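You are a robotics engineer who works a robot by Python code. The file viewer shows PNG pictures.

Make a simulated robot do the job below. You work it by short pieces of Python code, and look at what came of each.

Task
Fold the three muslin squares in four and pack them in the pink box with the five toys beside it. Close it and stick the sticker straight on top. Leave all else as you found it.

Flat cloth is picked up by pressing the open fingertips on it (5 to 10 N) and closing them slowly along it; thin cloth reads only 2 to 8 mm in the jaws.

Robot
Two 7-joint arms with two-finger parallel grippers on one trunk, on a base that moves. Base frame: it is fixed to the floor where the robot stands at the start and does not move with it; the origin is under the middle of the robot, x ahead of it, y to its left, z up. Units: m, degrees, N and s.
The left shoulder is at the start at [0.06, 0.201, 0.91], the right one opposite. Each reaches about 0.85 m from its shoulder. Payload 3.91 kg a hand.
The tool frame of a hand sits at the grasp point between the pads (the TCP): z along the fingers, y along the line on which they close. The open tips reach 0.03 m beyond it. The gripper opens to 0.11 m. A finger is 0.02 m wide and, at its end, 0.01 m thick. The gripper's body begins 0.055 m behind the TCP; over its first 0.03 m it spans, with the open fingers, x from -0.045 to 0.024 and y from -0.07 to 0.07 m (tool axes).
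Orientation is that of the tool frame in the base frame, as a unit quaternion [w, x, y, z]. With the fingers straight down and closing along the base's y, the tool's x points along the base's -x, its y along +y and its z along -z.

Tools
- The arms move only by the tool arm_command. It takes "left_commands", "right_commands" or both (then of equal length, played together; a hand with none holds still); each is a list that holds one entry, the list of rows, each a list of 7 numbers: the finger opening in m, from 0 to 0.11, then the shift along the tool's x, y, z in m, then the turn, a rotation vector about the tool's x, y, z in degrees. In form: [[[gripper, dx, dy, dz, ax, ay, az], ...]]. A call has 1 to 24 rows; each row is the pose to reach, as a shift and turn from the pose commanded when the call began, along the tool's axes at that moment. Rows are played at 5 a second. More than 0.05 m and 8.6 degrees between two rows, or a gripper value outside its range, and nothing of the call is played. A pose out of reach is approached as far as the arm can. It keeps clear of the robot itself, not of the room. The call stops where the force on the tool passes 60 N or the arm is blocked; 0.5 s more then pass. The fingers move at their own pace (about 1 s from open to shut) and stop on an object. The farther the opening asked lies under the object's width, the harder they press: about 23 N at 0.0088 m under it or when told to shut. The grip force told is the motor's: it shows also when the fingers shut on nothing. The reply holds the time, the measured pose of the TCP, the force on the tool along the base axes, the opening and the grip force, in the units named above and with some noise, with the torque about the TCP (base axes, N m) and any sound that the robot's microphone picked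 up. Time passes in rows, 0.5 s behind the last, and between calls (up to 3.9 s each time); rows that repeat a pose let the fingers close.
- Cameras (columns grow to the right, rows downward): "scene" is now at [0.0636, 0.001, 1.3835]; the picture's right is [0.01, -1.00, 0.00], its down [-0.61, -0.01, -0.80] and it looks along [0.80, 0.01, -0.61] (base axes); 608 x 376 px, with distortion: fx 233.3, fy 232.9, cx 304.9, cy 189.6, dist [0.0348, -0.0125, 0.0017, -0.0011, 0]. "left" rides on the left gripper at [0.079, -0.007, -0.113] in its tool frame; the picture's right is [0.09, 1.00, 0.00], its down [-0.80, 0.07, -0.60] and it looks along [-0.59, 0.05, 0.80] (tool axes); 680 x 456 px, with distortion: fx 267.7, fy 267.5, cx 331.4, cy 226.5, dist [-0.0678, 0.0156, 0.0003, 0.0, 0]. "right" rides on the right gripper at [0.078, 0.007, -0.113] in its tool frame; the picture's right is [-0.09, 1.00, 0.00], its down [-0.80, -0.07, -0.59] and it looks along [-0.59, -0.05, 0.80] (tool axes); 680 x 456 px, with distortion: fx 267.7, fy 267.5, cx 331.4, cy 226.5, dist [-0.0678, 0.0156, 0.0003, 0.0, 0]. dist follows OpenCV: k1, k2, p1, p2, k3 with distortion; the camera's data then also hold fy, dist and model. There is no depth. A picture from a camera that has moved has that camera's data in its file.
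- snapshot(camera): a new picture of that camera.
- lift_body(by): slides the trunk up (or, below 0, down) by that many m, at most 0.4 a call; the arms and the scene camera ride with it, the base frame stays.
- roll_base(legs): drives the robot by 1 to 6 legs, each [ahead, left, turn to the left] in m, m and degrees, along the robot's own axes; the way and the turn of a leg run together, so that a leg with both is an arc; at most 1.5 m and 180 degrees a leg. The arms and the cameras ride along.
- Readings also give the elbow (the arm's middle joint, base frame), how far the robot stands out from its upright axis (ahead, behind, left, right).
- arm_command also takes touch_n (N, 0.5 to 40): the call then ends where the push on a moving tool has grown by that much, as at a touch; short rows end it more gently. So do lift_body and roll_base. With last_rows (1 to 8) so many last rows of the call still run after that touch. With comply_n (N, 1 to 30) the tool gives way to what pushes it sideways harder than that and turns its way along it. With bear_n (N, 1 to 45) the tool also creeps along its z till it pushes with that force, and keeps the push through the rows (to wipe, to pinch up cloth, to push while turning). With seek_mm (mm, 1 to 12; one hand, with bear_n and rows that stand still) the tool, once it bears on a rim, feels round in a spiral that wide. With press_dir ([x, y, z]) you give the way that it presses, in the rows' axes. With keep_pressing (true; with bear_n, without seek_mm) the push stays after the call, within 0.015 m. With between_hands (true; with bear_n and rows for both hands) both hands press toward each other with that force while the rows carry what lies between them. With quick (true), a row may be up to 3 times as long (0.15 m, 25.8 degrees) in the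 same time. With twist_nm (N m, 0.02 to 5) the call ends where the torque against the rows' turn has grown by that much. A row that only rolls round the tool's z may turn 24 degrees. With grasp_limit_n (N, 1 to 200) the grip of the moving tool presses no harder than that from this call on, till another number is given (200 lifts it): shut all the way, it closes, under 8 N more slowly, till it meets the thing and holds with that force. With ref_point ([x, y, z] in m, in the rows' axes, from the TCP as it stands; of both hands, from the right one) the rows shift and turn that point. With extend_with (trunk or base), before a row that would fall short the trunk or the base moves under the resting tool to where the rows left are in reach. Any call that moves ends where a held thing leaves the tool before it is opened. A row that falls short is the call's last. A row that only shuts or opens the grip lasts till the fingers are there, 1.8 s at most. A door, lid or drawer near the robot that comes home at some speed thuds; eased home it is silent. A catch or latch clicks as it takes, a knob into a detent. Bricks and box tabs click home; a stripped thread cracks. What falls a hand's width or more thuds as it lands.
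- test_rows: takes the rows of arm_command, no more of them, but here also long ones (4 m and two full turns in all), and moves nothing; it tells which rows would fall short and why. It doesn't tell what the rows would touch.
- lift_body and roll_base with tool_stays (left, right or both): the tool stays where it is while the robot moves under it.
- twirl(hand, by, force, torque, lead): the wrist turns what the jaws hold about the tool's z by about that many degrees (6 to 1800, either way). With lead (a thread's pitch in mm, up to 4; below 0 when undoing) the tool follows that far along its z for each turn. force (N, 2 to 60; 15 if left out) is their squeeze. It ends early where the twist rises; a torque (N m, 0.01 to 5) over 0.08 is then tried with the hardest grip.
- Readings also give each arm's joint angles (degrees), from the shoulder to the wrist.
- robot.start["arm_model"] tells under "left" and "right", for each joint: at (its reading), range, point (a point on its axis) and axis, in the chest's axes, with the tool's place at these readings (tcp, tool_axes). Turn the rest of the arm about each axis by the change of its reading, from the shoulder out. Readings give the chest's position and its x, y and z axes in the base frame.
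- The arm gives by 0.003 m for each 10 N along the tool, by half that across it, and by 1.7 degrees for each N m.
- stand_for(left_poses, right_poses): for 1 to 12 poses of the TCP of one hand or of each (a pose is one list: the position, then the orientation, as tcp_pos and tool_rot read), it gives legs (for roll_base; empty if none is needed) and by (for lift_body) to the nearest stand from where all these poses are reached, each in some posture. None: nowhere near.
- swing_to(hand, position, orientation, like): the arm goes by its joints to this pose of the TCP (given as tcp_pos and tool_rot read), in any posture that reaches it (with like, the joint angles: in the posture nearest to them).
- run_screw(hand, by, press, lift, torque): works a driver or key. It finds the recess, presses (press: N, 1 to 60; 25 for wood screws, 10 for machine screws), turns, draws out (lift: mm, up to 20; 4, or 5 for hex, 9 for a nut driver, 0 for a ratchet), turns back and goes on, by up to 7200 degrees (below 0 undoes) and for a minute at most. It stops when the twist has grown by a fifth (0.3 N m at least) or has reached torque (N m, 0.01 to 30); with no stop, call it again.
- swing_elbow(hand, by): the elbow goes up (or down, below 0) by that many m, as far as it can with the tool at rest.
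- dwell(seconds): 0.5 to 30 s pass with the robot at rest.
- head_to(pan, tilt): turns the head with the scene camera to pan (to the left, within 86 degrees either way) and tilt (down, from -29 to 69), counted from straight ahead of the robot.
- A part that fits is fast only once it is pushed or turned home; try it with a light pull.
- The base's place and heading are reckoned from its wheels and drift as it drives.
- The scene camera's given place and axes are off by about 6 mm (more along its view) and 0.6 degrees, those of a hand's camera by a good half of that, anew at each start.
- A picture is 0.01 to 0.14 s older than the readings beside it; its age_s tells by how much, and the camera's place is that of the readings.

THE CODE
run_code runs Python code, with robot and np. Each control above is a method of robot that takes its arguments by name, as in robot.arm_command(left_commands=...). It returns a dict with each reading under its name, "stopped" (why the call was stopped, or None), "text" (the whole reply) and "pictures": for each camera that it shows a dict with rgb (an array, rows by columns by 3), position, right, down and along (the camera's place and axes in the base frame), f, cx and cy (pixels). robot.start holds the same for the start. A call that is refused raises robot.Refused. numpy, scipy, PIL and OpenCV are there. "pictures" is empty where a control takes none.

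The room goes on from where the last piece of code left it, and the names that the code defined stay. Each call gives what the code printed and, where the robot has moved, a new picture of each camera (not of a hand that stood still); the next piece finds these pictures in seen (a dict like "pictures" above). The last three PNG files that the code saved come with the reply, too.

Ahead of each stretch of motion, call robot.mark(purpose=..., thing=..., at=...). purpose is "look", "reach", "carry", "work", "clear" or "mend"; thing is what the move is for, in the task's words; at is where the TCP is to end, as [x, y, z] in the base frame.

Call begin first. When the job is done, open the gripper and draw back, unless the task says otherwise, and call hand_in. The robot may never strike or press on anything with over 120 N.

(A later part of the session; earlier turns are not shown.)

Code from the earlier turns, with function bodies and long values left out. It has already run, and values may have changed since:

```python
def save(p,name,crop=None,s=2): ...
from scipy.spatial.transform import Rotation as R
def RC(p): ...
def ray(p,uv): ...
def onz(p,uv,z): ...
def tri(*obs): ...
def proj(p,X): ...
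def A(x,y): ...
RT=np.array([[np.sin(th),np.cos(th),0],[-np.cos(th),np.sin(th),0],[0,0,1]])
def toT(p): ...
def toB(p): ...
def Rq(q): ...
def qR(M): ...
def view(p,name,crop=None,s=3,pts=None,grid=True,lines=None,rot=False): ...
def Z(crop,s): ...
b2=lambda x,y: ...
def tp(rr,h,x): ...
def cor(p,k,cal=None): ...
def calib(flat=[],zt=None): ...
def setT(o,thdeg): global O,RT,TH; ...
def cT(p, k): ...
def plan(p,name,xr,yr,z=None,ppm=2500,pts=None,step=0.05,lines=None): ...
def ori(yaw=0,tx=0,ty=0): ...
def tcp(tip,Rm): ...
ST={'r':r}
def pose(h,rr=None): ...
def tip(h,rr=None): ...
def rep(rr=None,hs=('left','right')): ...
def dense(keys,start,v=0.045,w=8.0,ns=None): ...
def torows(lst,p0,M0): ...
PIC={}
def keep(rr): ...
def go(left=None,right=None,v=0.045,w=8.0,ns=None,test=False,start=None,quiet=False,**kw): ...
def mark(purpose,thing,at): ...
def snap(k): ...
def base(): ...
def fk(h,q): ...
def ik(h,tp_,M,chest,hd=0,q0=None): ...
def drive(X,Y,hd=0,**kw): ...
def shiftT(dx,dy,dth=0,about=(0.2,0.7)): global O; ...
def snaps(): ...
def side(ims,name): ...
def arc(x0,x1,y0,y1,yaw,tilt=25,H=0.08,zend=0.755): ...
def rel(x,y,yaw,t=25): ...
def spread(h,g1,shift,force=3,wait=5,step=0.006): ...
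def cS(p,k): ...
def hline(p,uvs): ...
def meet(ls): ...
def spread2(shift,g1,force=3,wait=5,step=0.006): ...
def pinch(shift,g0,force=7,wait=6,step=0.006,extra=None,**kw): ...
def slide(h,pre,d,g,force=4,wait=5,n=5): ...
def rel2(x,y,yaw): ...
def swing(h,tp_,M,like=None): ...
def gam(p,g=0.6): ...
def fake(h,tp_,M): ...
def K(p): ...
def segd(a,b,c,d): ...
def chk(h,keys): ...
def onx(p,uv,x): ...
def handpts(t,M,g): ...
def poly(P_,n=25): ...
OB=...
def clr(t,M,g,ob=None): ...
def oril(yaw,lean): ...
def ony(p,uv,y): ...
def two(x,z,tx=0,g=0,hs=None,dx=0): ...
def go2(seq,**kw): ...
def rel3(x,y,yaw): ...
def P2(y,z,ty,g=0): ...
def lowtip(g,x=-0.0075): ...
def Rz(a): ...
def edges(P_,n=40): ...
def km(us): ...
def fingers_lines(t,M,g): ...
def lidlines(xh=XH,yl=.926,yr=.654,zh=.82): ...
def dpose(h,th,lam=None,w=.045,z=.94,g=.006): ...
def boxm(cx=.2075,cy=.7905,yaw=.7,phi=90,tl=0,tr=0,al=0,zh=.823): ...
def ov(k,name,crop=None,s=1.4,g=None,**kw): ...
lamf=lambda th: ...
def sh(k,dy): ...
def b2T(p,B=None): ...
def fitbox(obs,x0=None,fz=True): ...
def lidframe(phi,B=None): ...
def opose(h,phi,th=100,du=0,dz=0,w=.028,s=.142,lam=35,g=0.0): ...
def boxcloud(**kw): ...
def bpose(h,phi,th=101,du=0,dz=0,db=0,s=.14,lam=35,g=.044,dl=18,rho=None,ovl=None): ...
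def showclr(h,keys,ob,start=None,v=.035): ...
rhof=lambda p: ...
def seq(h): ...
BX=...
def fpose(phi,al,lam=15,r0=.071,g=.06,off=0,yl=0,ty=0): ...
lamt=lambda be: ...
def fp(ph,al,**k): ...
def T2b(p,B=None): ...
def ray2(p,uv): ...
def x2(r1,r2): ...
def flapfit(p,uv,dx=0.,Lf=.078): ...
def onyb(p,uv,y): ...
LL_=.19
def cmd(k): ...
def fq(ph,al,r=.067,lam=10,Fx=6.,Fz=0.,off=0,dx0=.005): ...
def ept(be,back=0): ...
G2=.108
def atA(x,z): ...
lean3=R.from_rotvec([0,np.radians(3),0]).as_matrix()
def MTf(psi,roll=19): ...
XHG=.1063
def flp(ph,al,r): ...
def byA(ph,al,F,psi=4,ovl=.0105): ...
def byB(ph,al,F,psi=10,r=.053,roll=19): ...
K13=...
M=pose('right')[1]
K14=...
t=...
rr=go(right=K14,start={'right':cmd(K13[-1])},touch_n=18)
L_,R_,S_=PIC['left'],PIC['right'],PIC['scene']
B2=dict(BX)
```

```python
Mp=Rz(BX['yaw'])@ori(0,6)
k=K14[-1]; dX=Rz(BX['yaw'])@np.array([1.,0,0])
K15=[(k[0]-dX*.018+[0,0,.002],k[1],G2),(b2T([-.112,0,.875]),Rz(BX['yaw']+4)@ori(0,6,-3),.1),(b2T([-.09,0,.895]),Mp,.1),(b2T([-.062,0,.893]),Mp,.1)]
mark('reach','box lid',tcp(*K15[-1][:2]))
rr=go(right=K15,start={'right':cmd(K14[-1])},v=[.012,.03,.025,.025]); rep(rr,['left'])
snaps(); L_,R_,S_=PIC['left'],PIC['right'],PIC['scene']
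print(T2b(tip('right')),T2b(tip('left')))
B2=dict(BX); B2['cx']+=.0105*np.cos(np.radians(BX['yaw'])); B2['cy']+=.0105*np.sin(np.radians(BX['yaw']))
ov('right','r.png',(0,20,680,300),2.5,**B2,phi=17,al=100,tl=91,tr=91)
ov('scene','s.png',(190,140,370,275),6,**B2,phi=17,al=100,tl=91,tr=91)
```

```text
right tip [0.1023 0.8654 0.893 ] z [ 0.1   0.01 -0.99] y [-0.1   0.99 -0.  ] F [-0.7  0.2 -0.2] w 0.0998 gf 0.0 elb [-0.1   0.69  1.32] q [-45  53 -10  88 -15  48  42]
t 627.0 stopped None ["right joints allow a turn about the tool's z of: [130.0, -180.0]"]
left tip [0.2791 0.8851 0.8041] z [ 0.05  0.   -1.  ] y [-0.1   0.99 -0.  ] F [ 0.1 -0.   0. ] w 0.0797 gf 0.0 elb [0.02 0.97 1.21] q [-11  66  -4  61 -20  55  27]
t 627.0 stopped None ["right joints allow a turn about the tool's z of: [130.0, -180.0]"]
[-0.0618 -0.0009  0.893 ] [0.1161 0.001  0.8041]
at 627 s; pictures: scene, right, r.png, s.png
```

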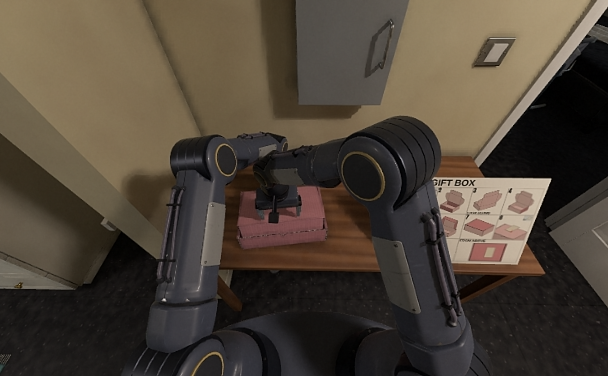

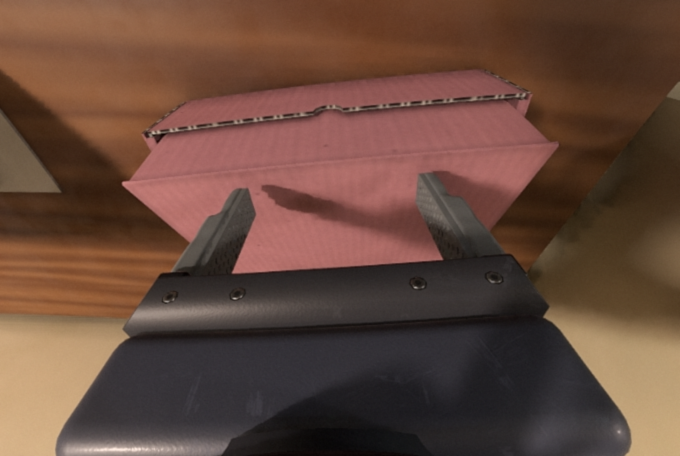

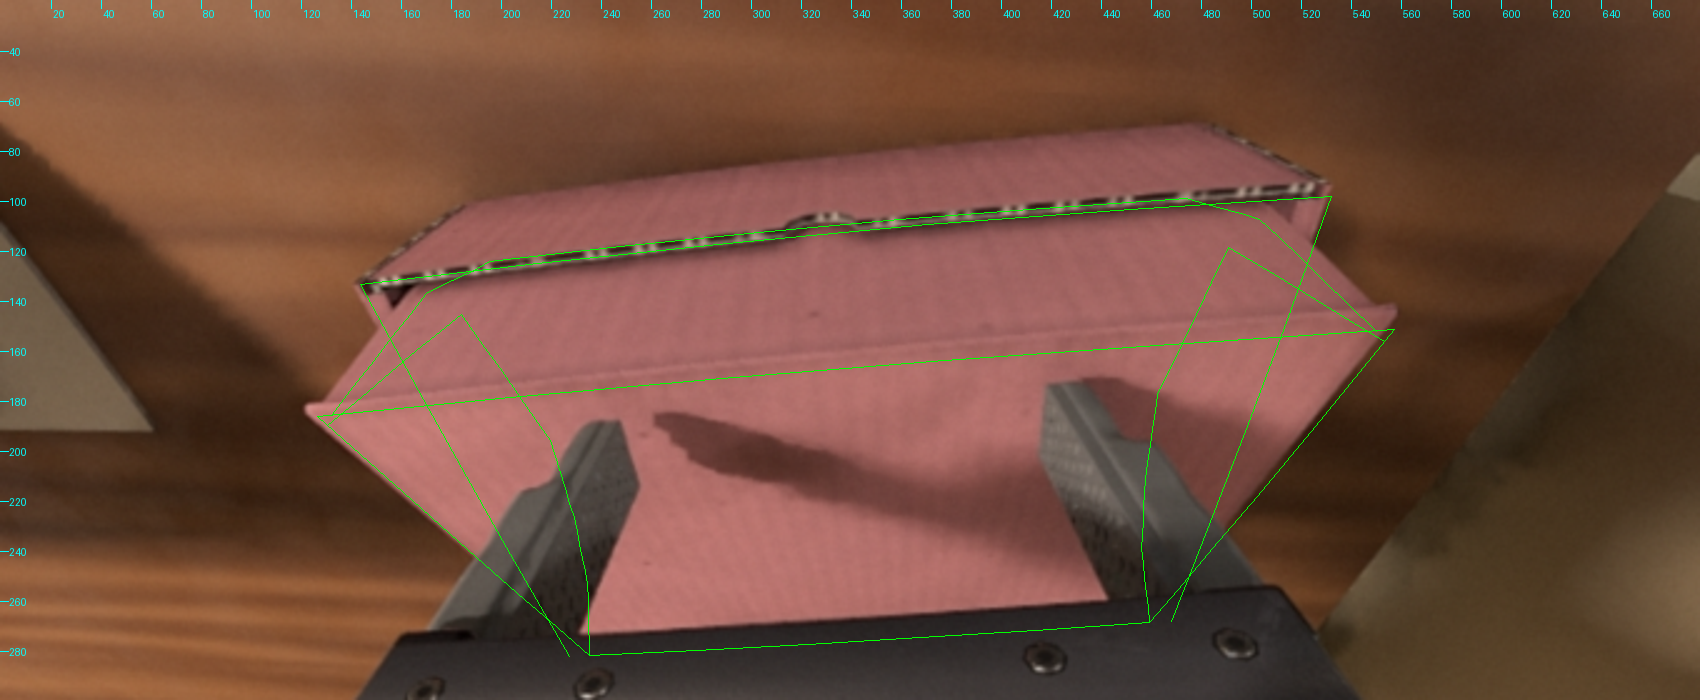

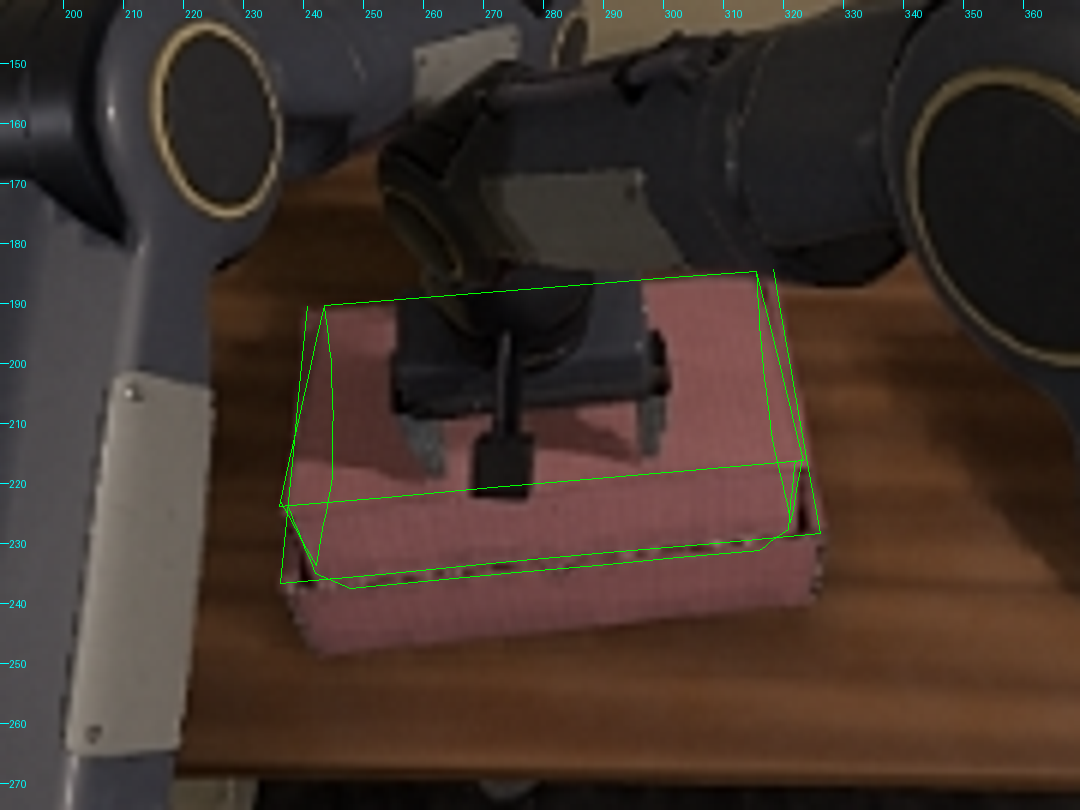

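```python
K16=[(b2T([-.062,0,.878]),Mp,.1),(b2T([-.067,0,.85]),Mp,.1),(b2T([-.069,0,.83]),Mp,.1),(b2T([-.069,0,.8215]),Mp,.1)]
mark('work','box lid',tcp(*K16[-1][:2]))
rr=go(right=K16,v=[.015,.01,.007,.003],touch_n=11); rep(rr,['left'])
snaps(); L_,R_,S_=PIC['left'],PIC['right'],PIC['scene']
print(T2b(tip('right')),T2b(tip('left')))
view(R_,'r.png',(0,60,680,340),2.5); view(L_,'l.png',(0,0,680,280),2.5)
```

```text
right tip [0.0951 0.8663 0.8226] z [ 0.1   0.01 -0.99] y [-0.1   0.99  0.  ] F [-0.1  0.3  5. ] w 0.0998 gf 0.1 elb [-0.08  0.72  1.29] q [-44  60 -11  91 -15  37  44]
t 630.5 stopped None ["right joints allow a turn about the tool's z of: [180.0, -250.0]"]
left tip [0.2789 0.8852 0.8043] z [ 0.05  0.   -1.  ] y [-0.1   0.99 -0.  ] F [ 0.2  0.  -0.2] w 0.0797 gf 0.1 elb [0.02 0.97 1.21] q [-11  66  -4  61 -20  55  27]
t 630.5 stopped None ["right joints allow a turn about the tool's z of: [180.0, -250.0]"]
[-0.0689  0.0006  0.8226] [0.1159 0.0011 0.8043]
at 631 s; pictures: scene, right, r.png, l.png
```

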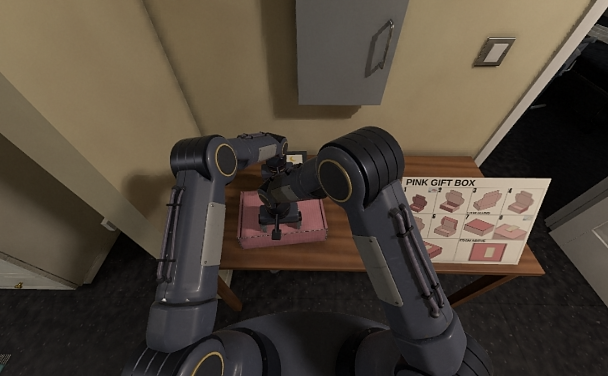

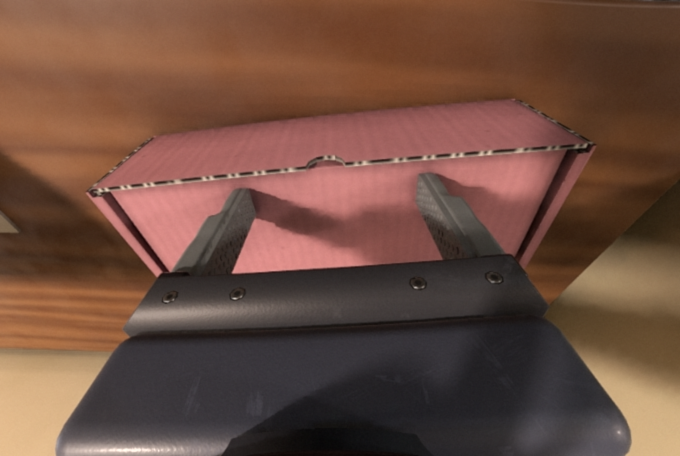

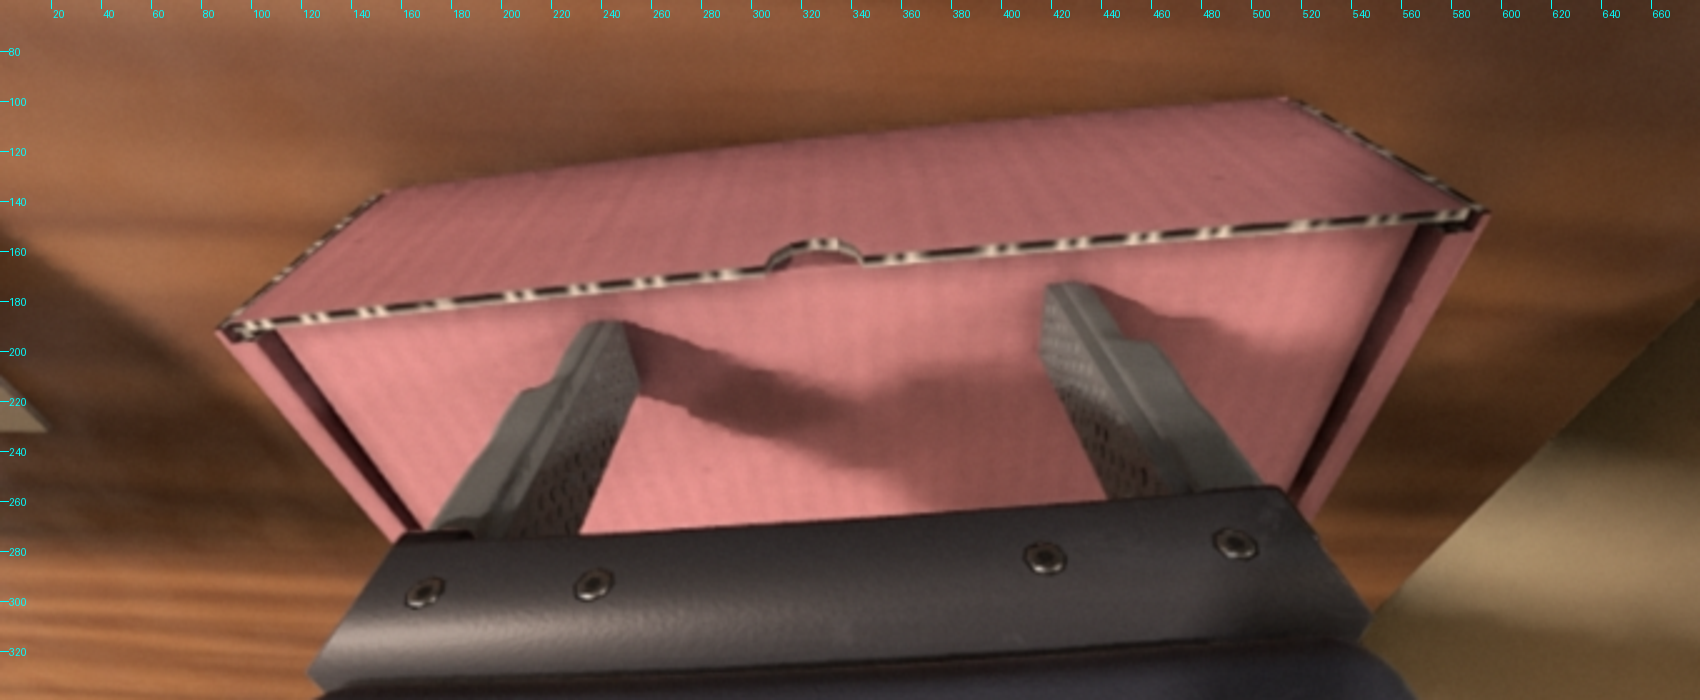

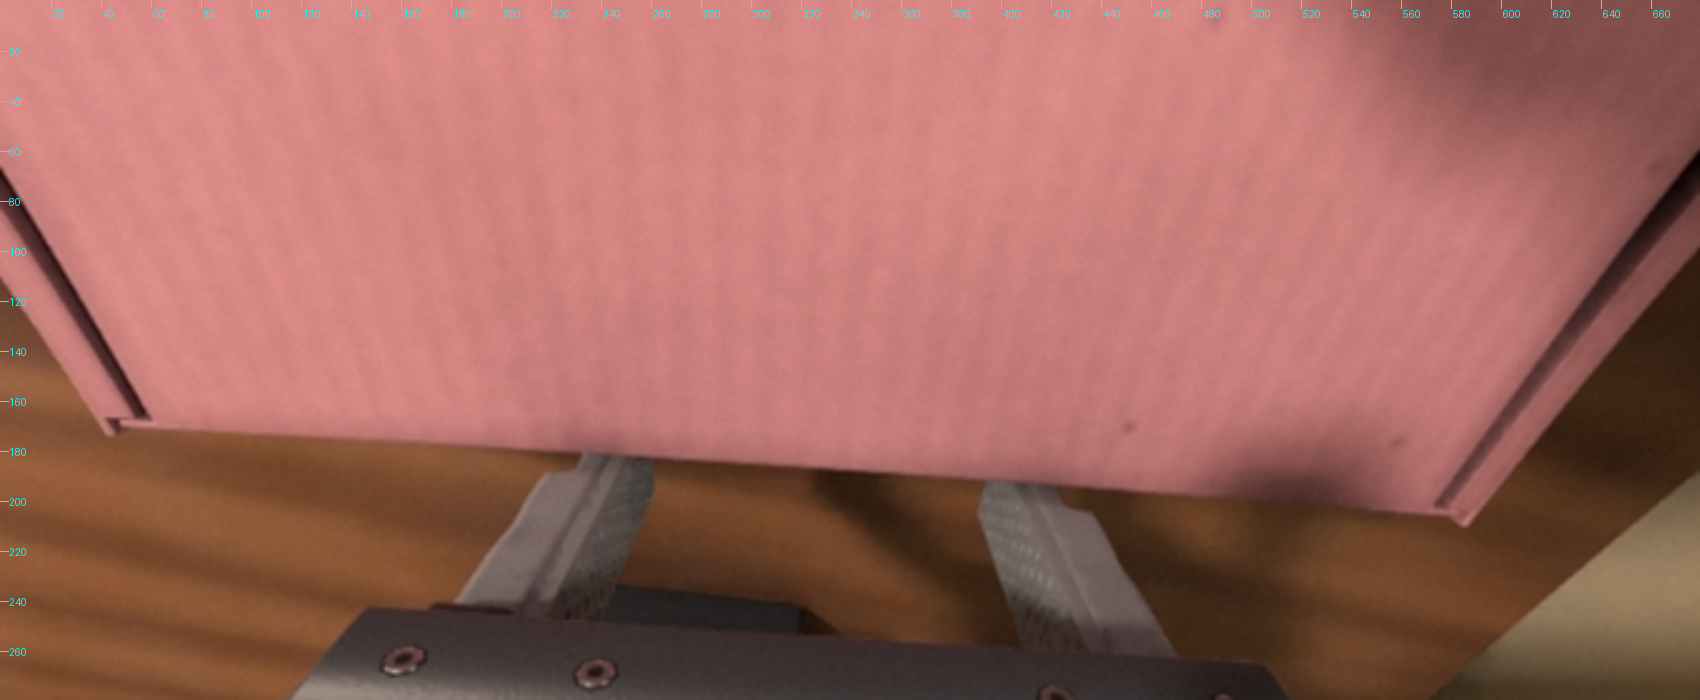

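```python
PICK=(np.array([.368,.832,.814]),Rz(3)@ori(90,82)); PLACE=(np.array([.13,1.052,.845]),ori(90,70))
for bx,by,cz in[(-.347,.782,1.06),(-.45,.78,1.06),(-.45,.78,.98),(-.45,.74,.98),(-.42,.76,.98)]:
    print(bx,by,cz); ch=[bx,by,cz]; q=np.array([-30,60,0,80,-20,50,-40.])
    for t,M in[(np.array([.17+bx+.347,.86,.88+cz-1.06]),ori(90,5)),(np.array([.2,.83,.86]),ori(90,35,-15)),(np.array([.25,.82,.84]),ori(90,60,-15)),(np.array([.31,.829,.82]),PICK[1]),PICK,(np.array([.22,.83,.90]),ori(90,80)),PLACE]:
        q0=q.copy(); q0[2]=0; q,e,p=ik('right',t,M,ch,-.4,q0); print('  ',t.round(2),q.round(),round(e,1),p[3].round(2))
    q,e,p=ik('left',np.array([.205,1.052,.826]),ori(-90,5),ch,-.4,[0,60,0,60,0,60,-90]); print('  L',q.round(),round(e,1),p[3].round(2))
    q,e,p=ik('right',*PICK,ch,-.4,[-15,85,-2,100,22,-70,-106]); print('  alt',q.round(),round(e,1),p[3].round(2))
```

```text
-0.347 0.782 1.06
   [0.17 0.86 0.88] [-33.  60.  -0.  73. -24.  56. -43.] 0.0 [-0.04  0.67  1.27]
   [0.2  0.83 0.86] [-40.  63.  -1.  87. -73.  49.   3.] 0.0 [-0.06  0.71  1.27]
   [0.25 0.82 0.84] [ -36.   74.   -1.   90. -115.   59.   39.] 0.0 [-0.03  0.72  1.22]
   [0.31 0.83 0.82] [ -24.   85.   -1.   84. -156.   71.   66.] 0.0 [0.02 0.7  1.13]
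   [0.37 0.83 0.81] [ -20.   89.   -0.   70. -158.   61.   62.] 0.0 [0.03 0.69 1.11]
   [0.22 0.83 0.9 ] [ -35.   71.    1.  106. -142.   78.   67.] 0.0 [-0.03  0.71  1.23]
   [0.13 1.05 0.84] [ -62.   89.    2.   71. -104.   67.   48.] 0.0 [-0.13  0.86  1.17]
  L [  7.  46.  -1.  86. -27.  43. -79.] 0.0 [-0.04  1.09  1.27]
  alt [ -21.   89.   -2.   70.   23.  -61. -117.] 0.0 [0.03 0.69 1.11]
-0.45 0.78 1.06
   [0.07 0.86 0.88] [-33.  61.  -0.  72. -23.  56. -43.] 0.0 [-0.15  0.67  1.27]
   [0.2  0.83 0.86] [-33.  73.  -2.  63. -65.  51. -17.] 0.0 [-0.12  0.71  1.22]
   [0.25 0.82 0.84] [ -29.   80.   -1.   67. -111.   50.   23.] 0.0 [-0.1   0.71  1.17]
   [0.31 0.83 0.82] [ -19.   91.   -1.   59. -157.   53.   59.] 0.0 [-0.07  0.68  1.09]
   [0.37 0.83 0.81] [ -17.  100.    0.   36. -154.   40.   52.] 0.0 [-0.07  0.69  1.04]
   [0.22 0.83 0.9 ] [ -27.   74.    0.   87. -146.   64.   59.] 0.0 [-0.1   0.68  1.2 ]
   [0.13 1.05 0.84] [ -52.   94.    2.   55. -108.   59.   36.] 0.0 [-0.19  0.84  1.13]
  L [  7.  62.  -1.  54. -22.  58. -87.] 0.0 [-0.09  1.07  1.2 ]
  alt [ -17.  100.   -2.   36.   27.  -39. -127.] 0.0 [-0.07  0.69  1.04]
-0.45 0.78 0.98
   [0.07 0.86 0.8 ] [-33.  61.  -0.  72. -23.  56. -43.] 0.0 [-0.15  0.67  1.19]
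   [0.2  0.83 0.86] [-35.  65.  -1.  62. -59.  56. -26.] 0.0 [-0.14  0.69  1.17]
   [0.25 0.82 0.84] [ -32.   70.   -1.   71. -103.   50.   14.] 0.0 [-0.12  0.7   1.14]
   [0.31 0.83 0.82] [ -22.   80.   -1.   67. -152.   51.   56.] 0.0 [-0.08  0.67  1.08]
   [0.37 0.83 0.81] [ -19.   88.    0.   47. -150.   40.   49.] 0.0 [-0.07  0.68  1.03]
   [0.22 0.83 0.9 ] [ -30.   63.    0.   90. -140.   59.   52.] 0.0 [-0.13  0.67  1.18]
   [0.13 1.05 0.84] [ -54.   84.    2.   59. -103.   59.   30.] 0.0 [-0.19  0.82  1.11]
  L [  4.  55.  -1.  52. -21.  67. -88.] 0.0 [-0.11  1.06  1.15]
  alt [ -20.   88.   -2.   47.   31.  -40. -130.] 0.0 [-0.07  0.68  1.03]
-0.45 0.74 0.98
   [0.07 0.86 0.8 ] [-36.  65.   0.  65. -22.  60. -42.] 0.0 [-0.15  0.66  1.18]
   [0.2  0.83 0.86] [-38.  70.  -1.  53. -57.  60. -27.] 0.0 [-0.14  0.68  1.15]
   [0.25 0.82 0.84] [-35.  75.  -1.  63. -98.  52.  10.] 0.0 [-0.13  0.68  1.13]
   [0.31 0.83 0.82] [ -26.   84.   -1.   61. -146.   49.   52.] 0.0 [-0.09  0.66  1.07]
   [0.37 0.83 0.81] [ -23.   93.    0.   39. -143.   38.   42.] 0.0 [-0.08  0.67  1.01]
   [0.22 0.83 0.9 ] [ -34.   67.    0.   84. -135.   59.   49.] 0.0 [-0.14  0.66  1.17]
   [0.13 1.05 0.84] [-57.  90.   2.  46. -97.  59.  22.] 0.0 [-0.21  0.8   1.07]
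  L [  8.  55.  -1.  49. -20.  68. -92.] 0.0 [-0.11  1.04  1.15]
  alt [ -23.   93.   -1.   39.   38.  -38. -137.] 0.0 [-0.08  0.67  1.01]
-0.42 0.76 0.98
   [0.1  0.86 0.8 ] [-35.  63.  -0.  69. -23.  58. -42.] 0.0 [-0.12  0.67  1.18]
   [0.2  0.83 0.86] [-39.  64.  -1.  66. -60.  57. -21.] 0.0 [-0.12  0.68  1.18]
   [0.25 0.82 0.84] [ -36.   70.   -1.   75. -103.   53.   17.] 0.0 [-0.1   0.69  1.15]
   [0.31 0.83 0.82] [ -25.   79.   -1.   72. -150.   55.   56.] 0.0 [-0.06  0.67  1.09]
   [0.37 0.83 0.81] [ -22.   86.   -0.   54. -149.   45.   50.] 0.0 [-0.05  0.67  1.05]
   [0.22 0.83 0.9 ] [ -35.   63.    0.   93. -137.   63.   53.] 0.0 [-0.11  0.66  1.18]
   [0.13 1.05 0.84] [ -58.   85.    2.   59. -100.   62.   30.] 0.0 [-0.18  0.82  1.11]
  L [  6.  49.  -1.  62. -21.  63. -88.] 0.0 [-0.1   1.06  1.18]
  alt [ -23.   86.   -2.   54.   32.  -45. -129.] 0.0 [-0.05  0.67  1.05]
at 631 s; pictures: none, as the robot has not moved
```

```python
L_,R_=PIC['left'],PIC['right']
BX=fitbox([(R_,(86.5,191),(-.097,-.1485,0),1),(R_,(596,144),(-.097,.1485,0),1),(L_,(42.5,173.5),(.097,-.1485,0),1),(L_,(586,210),(.097,.1485,0),1),(R_,(153,136),(-.097,-.1485,-.082),.5),(R_,(513,98.5),(-.097,.1485,-.082),.5)])
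BX['zh']=.8245
MP=Rz(BX['yaw'])@ori(90,0)
KR=[(b2T([-.075,-.015,.85]),Rz(BX['yaw'])@ori(12,5),.1),(b2T([-.025,-.14,.868]),Rz(BX['yaw'])@ori(68,2),.1),(b2T([.003,-.174,.835]),MP,.1),(b2T([.003,-.17,.787]),MP,.1)]
KL=[(tip('left')+[.006,.012,.045],Rz(BX['yaw'])@ori(-8,2),.075),(np.array([.28,1.0,.92]),ori(-58,3),.05),(np.array([.275,1.06,.95]),ori(-82,5),.04),(np.array([.275,1.08,.955]),ori(-90,5),.04)]
ob=boxcloud(phi=0,al=90,tl=90,tr=90); ob={k:ob[k] for k in('lid','wall','card')}
showclr('right',KR,ob); showclr('left',KL,ob)
mark('reach','closed pink box',tcp(*KR[-1][:2]))
rr=go(left=KL,right=KR,v=[.025,.04,.035,.025])
snaps(); L_,R_,S_=PIC['left'],PIC['right'],PIC['scene']
ov('scene','s.png',(190,140,370,275),6,**BX,phi=0,al=90,tl=90,tr=90)
```

```text
[0.173  0.8728 6.2328 0.8234] [-0.5  1.2 -1.   2.   0.8 -1.8  0.7 -1.3 -0.8  0.1  1.9  0.3  0.4]
right 15 rows
   lid [13, 24, 28, 32, 35, 37, 39, 40, 41, 41, 37, 29, 29, 26, 22]
   wall [14, 24, 28, 31, 34, 37, 39, 40, 41, 43, 37, 25, 19, 16, 11]
   card [280, 269, 255, 240, 225, 210, 185, 161, 140, 125, 113, 102, 96, 99, 106]
   Ymax [941, 935, 925, 912, 896, 877, 857, 837, 816, 797, 776, 755, 756, 757, 760]
left 15 rows
   lid [5, 24, 37, 47, 57, 65, 72, 79, 86, 94, 102, 109, 117, 126, 138]
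   wall [8, 25, 37, 48, 57, 65, 73, 80, 87, 94, 102, 109, 117, 124, 134]
   card [321, 328, 340, 353, 360, 368, 378, 391, 406, 423, 440, 458, 479, 502, 532]
   Ymax [967, 973, 985, 998, 1011, 1024, 1037, 1058, 1079, 1098, 1115, 1130, 1146, 1163, 1180]
left tip [0.2751 1.0801 0.9551] z [ 0.09  0.   -1.  ] y [ 1.   -0.    0.09] F [ 0.4 -0.4  0.1] w 0.0398 gf 0.1 elb [-0.05  1.11  1.26] q [ 12  46  15  60 -32  71 -84]
right tip [0.1936 0.7037 0.7849] z [ 0.  0. -1.] y [-0.99 -0.1   0.  ] F [-0.3  0.4 -0.1] w 0.0998 gf 0.0 elb [0.   0.56 1.22] q [ -7  62   9  80 -37  49 -58]
t 634.2 stopped None ["left joints allow a turn about the tool's z of: [100.0, -290.0]", "right joints allow a turn about the tool's z of: [290.0, -130.0]"]
at 634 s; pictures: scene, right, left, s.png
```

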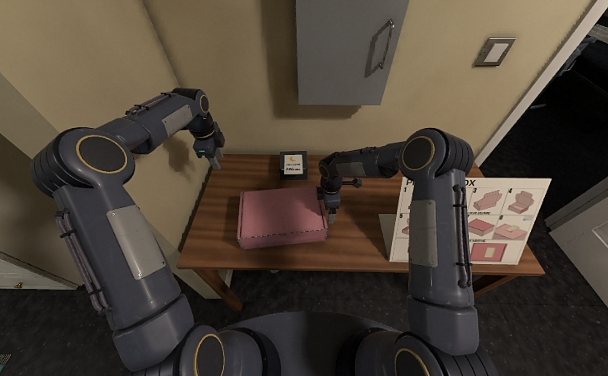

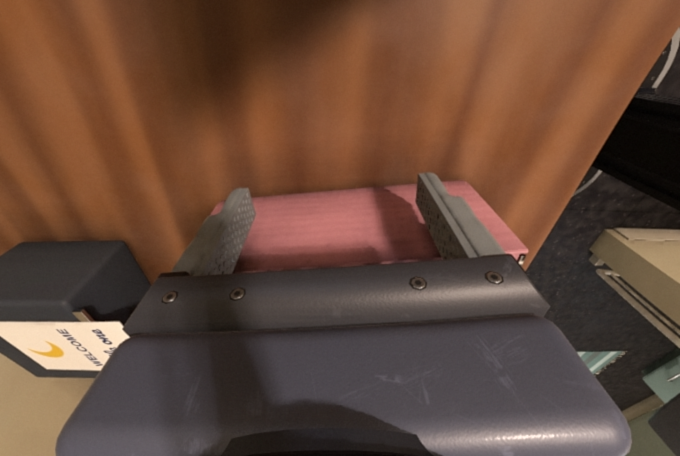

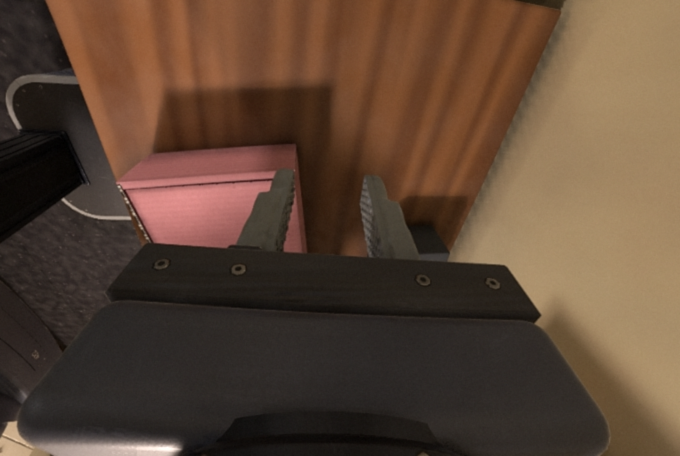

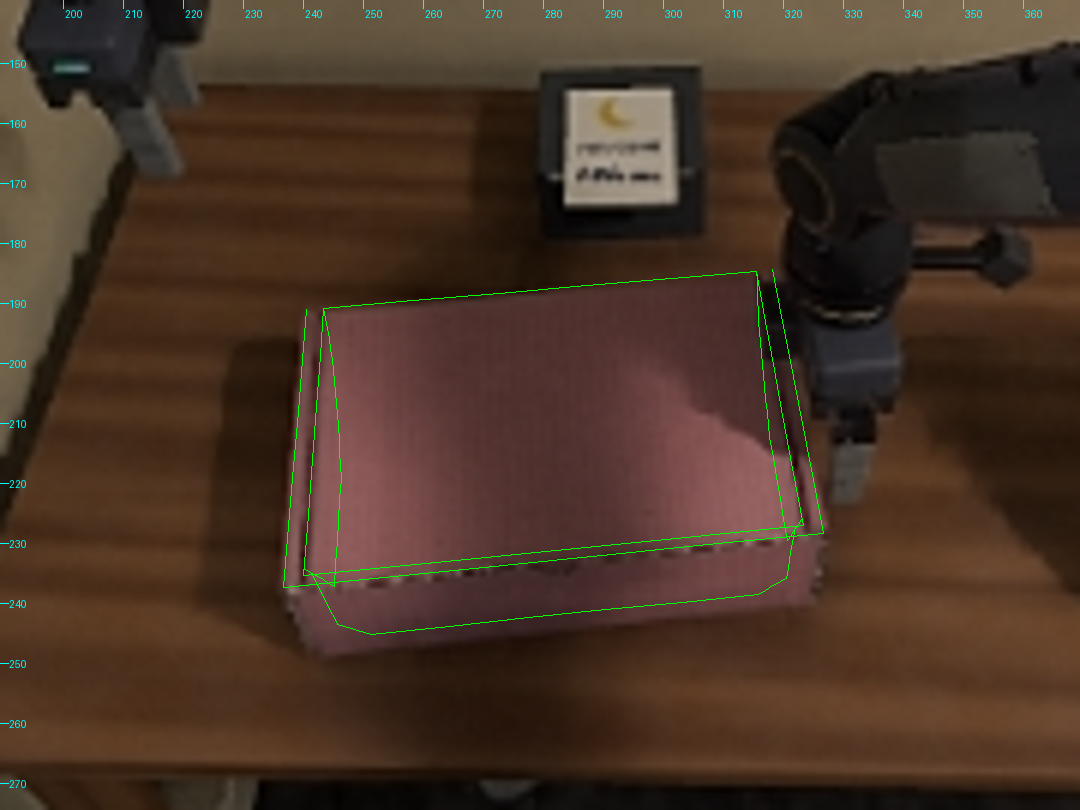

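```python
print('scene sticker',[onz(S_,u,.814).round(4) for u in[(283.3,173.7),(302.7,173.3),(283.5,154.2),(302,153.8)]])
view(R_,'r.png',(0,220,200,420),5)
print('table left edge',[onz(L_,u,.7413).round(4) for u in[(558,8),(500,1)]],[onz(S_,u,.7413).round(4) for u in[(177,266),(218,154)]])
view(gam(L_,.6),'l.png',(340,0,680,120),4)
a=plan(S_,'p.png',(0,.56),(.55,1.3),z=.7413,ppm=1800)
```

```text
scene sticker [array([0.3526, 0.8763, 0.814 ]), array([0.3546, 0.7971, 0.814 ]), array([0.4698, 0.8822, 0.814 ]), array([0.4722, 0.8008, 0.814 ])]
table left edge [array([0.5463, 1.2091, 0.7413]), array([0.4727, 1.2066, 0.7413])] [array([0.0009, 1.2146, 0.7413]), array([0.5515, 1.2088, 0.7413])]
at 634 s; pictures: r.png, l.png, p.png
```

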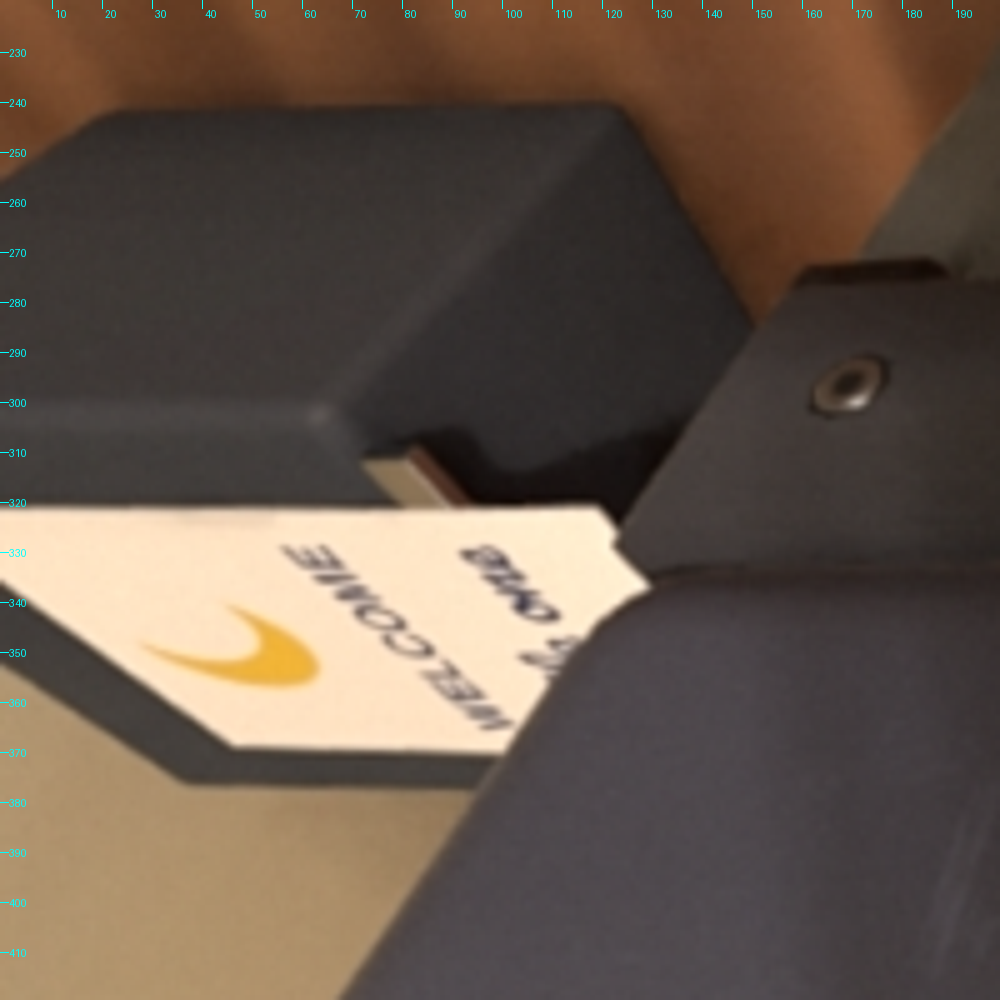

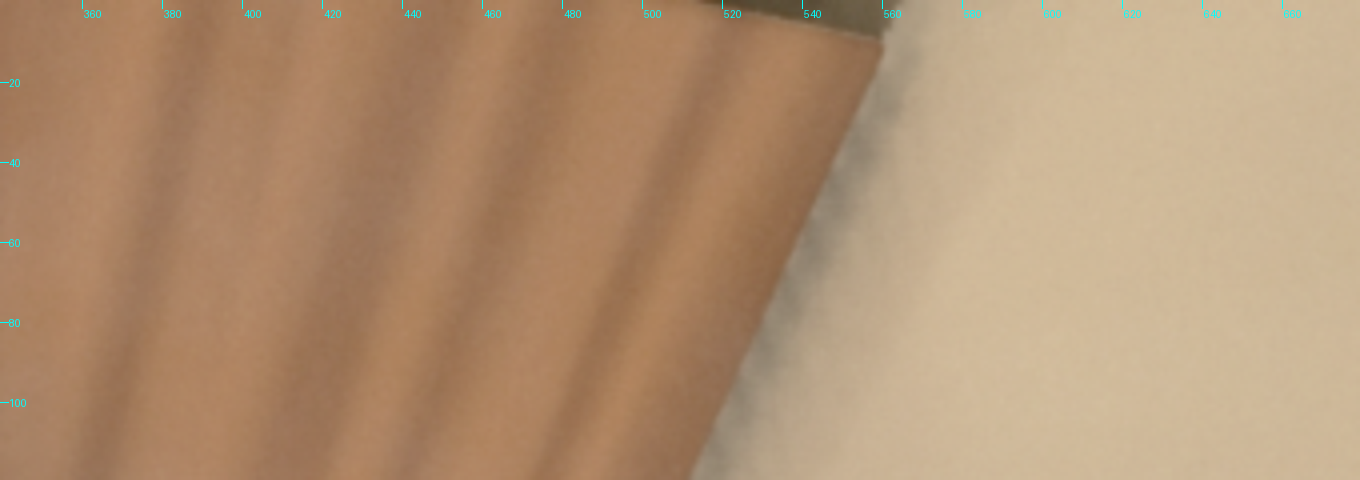

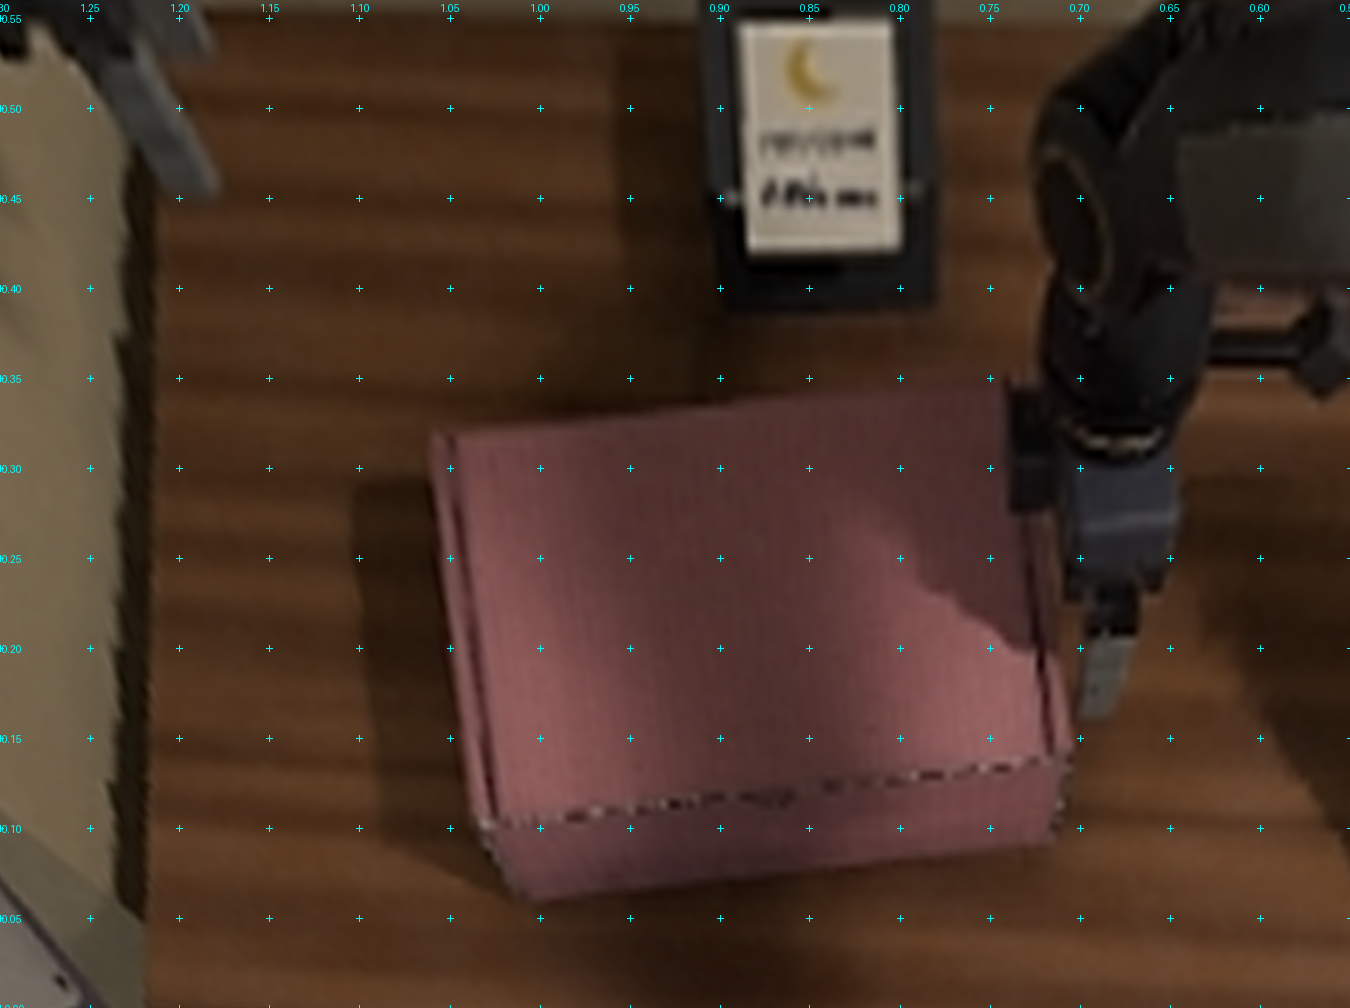

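```python
p0=b2T([.003,-.158,.785])
KP=[(p0,MP,.1),(np.array([p0[0]-.004,.775,.785]),ori(93,0),.1),(np.array([p0[0]-.006,.835,.785]),ori(90,0),.1),(np.array([p0[0]-.006,.8915,.785]),ori(90,0),.1)]
mark('carry','closed pink box',tcp(*KP[-1][:2]))
rr=go(right=KP,v=[.01,.016,.018,.014])
snaps(); L_,R_,S_=PIC['left'],PIC['right'],PIC['scene']
BX=dict(cx=p0[0]-.009,cy=1.05,yaw=0,zh=.8245)
ov('left','l.png',None,2,**BX,phi=0,al=90,tl=90,tr=90)
```

```text
right tip [0.1878 0.8912 0.7858] z [-0.  0. -1.] y [-1. -0.  0.] F [-0.5  0.  -0.3] w 0.0998 gf 0.0 elb [0.01 0.69 1.18] q [-26  77  10  58 -32  60 -42]
t 638.2 stopped None ["right joints allow a turn about the tool's z of: [250.0, -140.0]"]
at 638 s; pictures: scene, right, l.png
```

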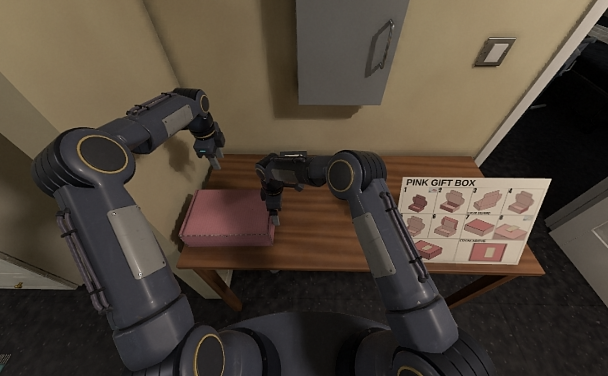

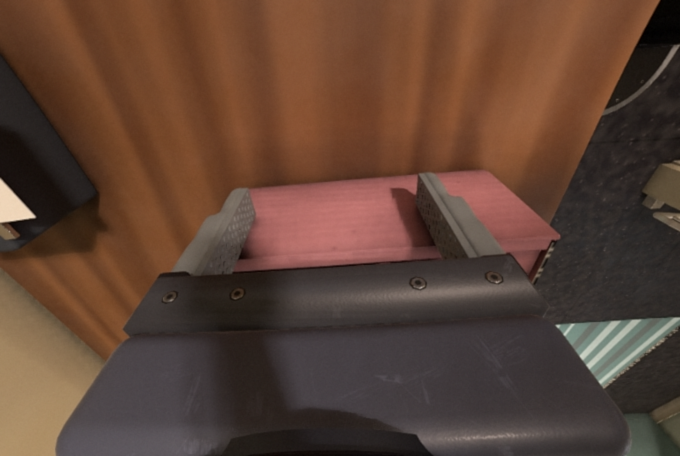

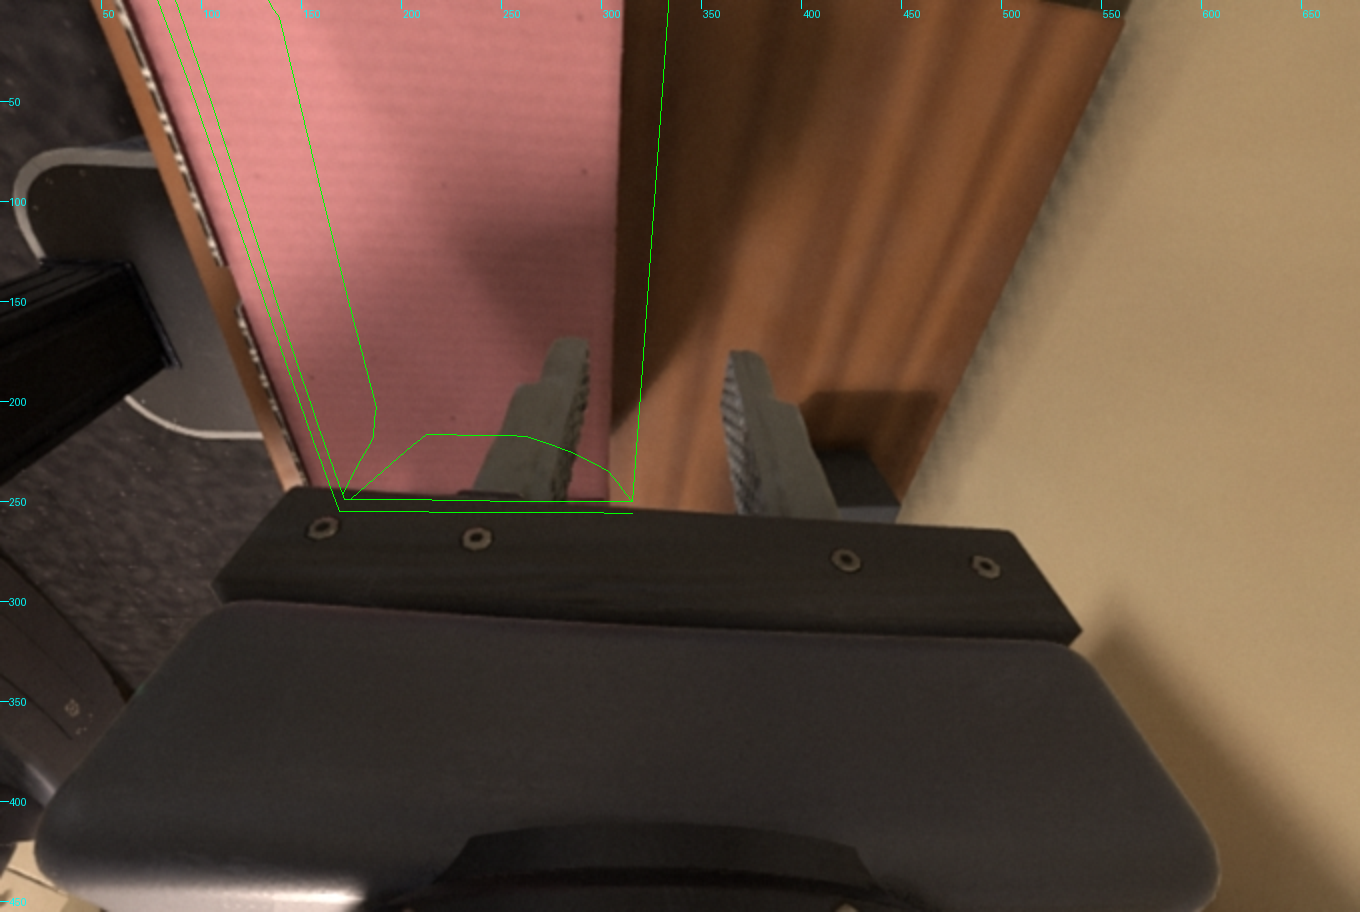

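```python
print('back edge',[onz(L_,u,.8245).round(4) for u in[(311,5),(308,120),(304,245)]],'front',[onz(L_,u,.8235).round(4) for u in[(57,0),(107,132),(117,152),(149,240)]],'right',onz(R_,(560,236),.8235).round(4))
view(S_,'s.png',(165,140,325,270),7)
MS=Rz(3)@ori(90,82)
KS=[(np.array([.19,.865,.80]),ori(90,0),.09),(np.array([.20,.825,.84]),ori(90,30,-12),.06),(np.array([.25,.815,.842]),ori(90,58,-12),.04),(np.array([.315,.831,.824]),MS,.024)]
yy,xx=np.meshgrid(np.linspace(.9015,1.1985,60),np.linspace(.07,.268,40))
OBX={'box':np.vstack([np.stack([xx.ravel(),yy.ravel(),np.full(xx.size,.8245)],1)]+[np.stack([np.linspace(.07,.268,40),np.full(40,.9015),np.full(40,z)],1) for z in np.linspace(.742,.82,15)]),'card':OB['card']}
D=dense({'right':KS},{'right':(*pose('right'),.1)},.03,8,None)['right']
print([(clr(a[0]+.03*a[1][:,2],a[1],a[2],OBX)[0]['box'],clr(a[0]+.03*a[1][:,2],a[1],a[2],OBX)[1]) for a in D])
D=go(right=KS+[(np.array([.373,.835,.814]),MS,.02),(np.array([.25,.83,.90]),MS,0),(np.array([.14,1.05,.90]),ori(90,75),0),(np.array([.125,1.05,.845]),ori(90,70),0)],test=True)
```

```text
back edge [array([0.263 , 1.1746, 0.8245]), array([0.2643, 1.0834, 0.8245]), array([0.2648, 0.922 , 0.8245])] front [array([0.0702, 1.1639, 0.8235]), array([0.0689, 1.0635, 0.8235]), array([0.0712, 1.0431, 0.8235]), array([0.0682, 0.9268, 0.8235])] right [0.0724 0.9046 0.8235]
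[(0.026, 0.8), (0.037, 0.805), (0.047, 0.81), (0.055, 0.815), (0.056, 0.818), (0.048, 0.818), (0.04, 0.816), (0.035, 0.815), (0.032, 0.814), (0.027, 0.814), (0.028, 0.809), (0.03, 0.796), (0.03, 0.782), (0.029, 0.766)]
31 rows: every row is in reach
at 638 s; pictures: scene, s.png
```

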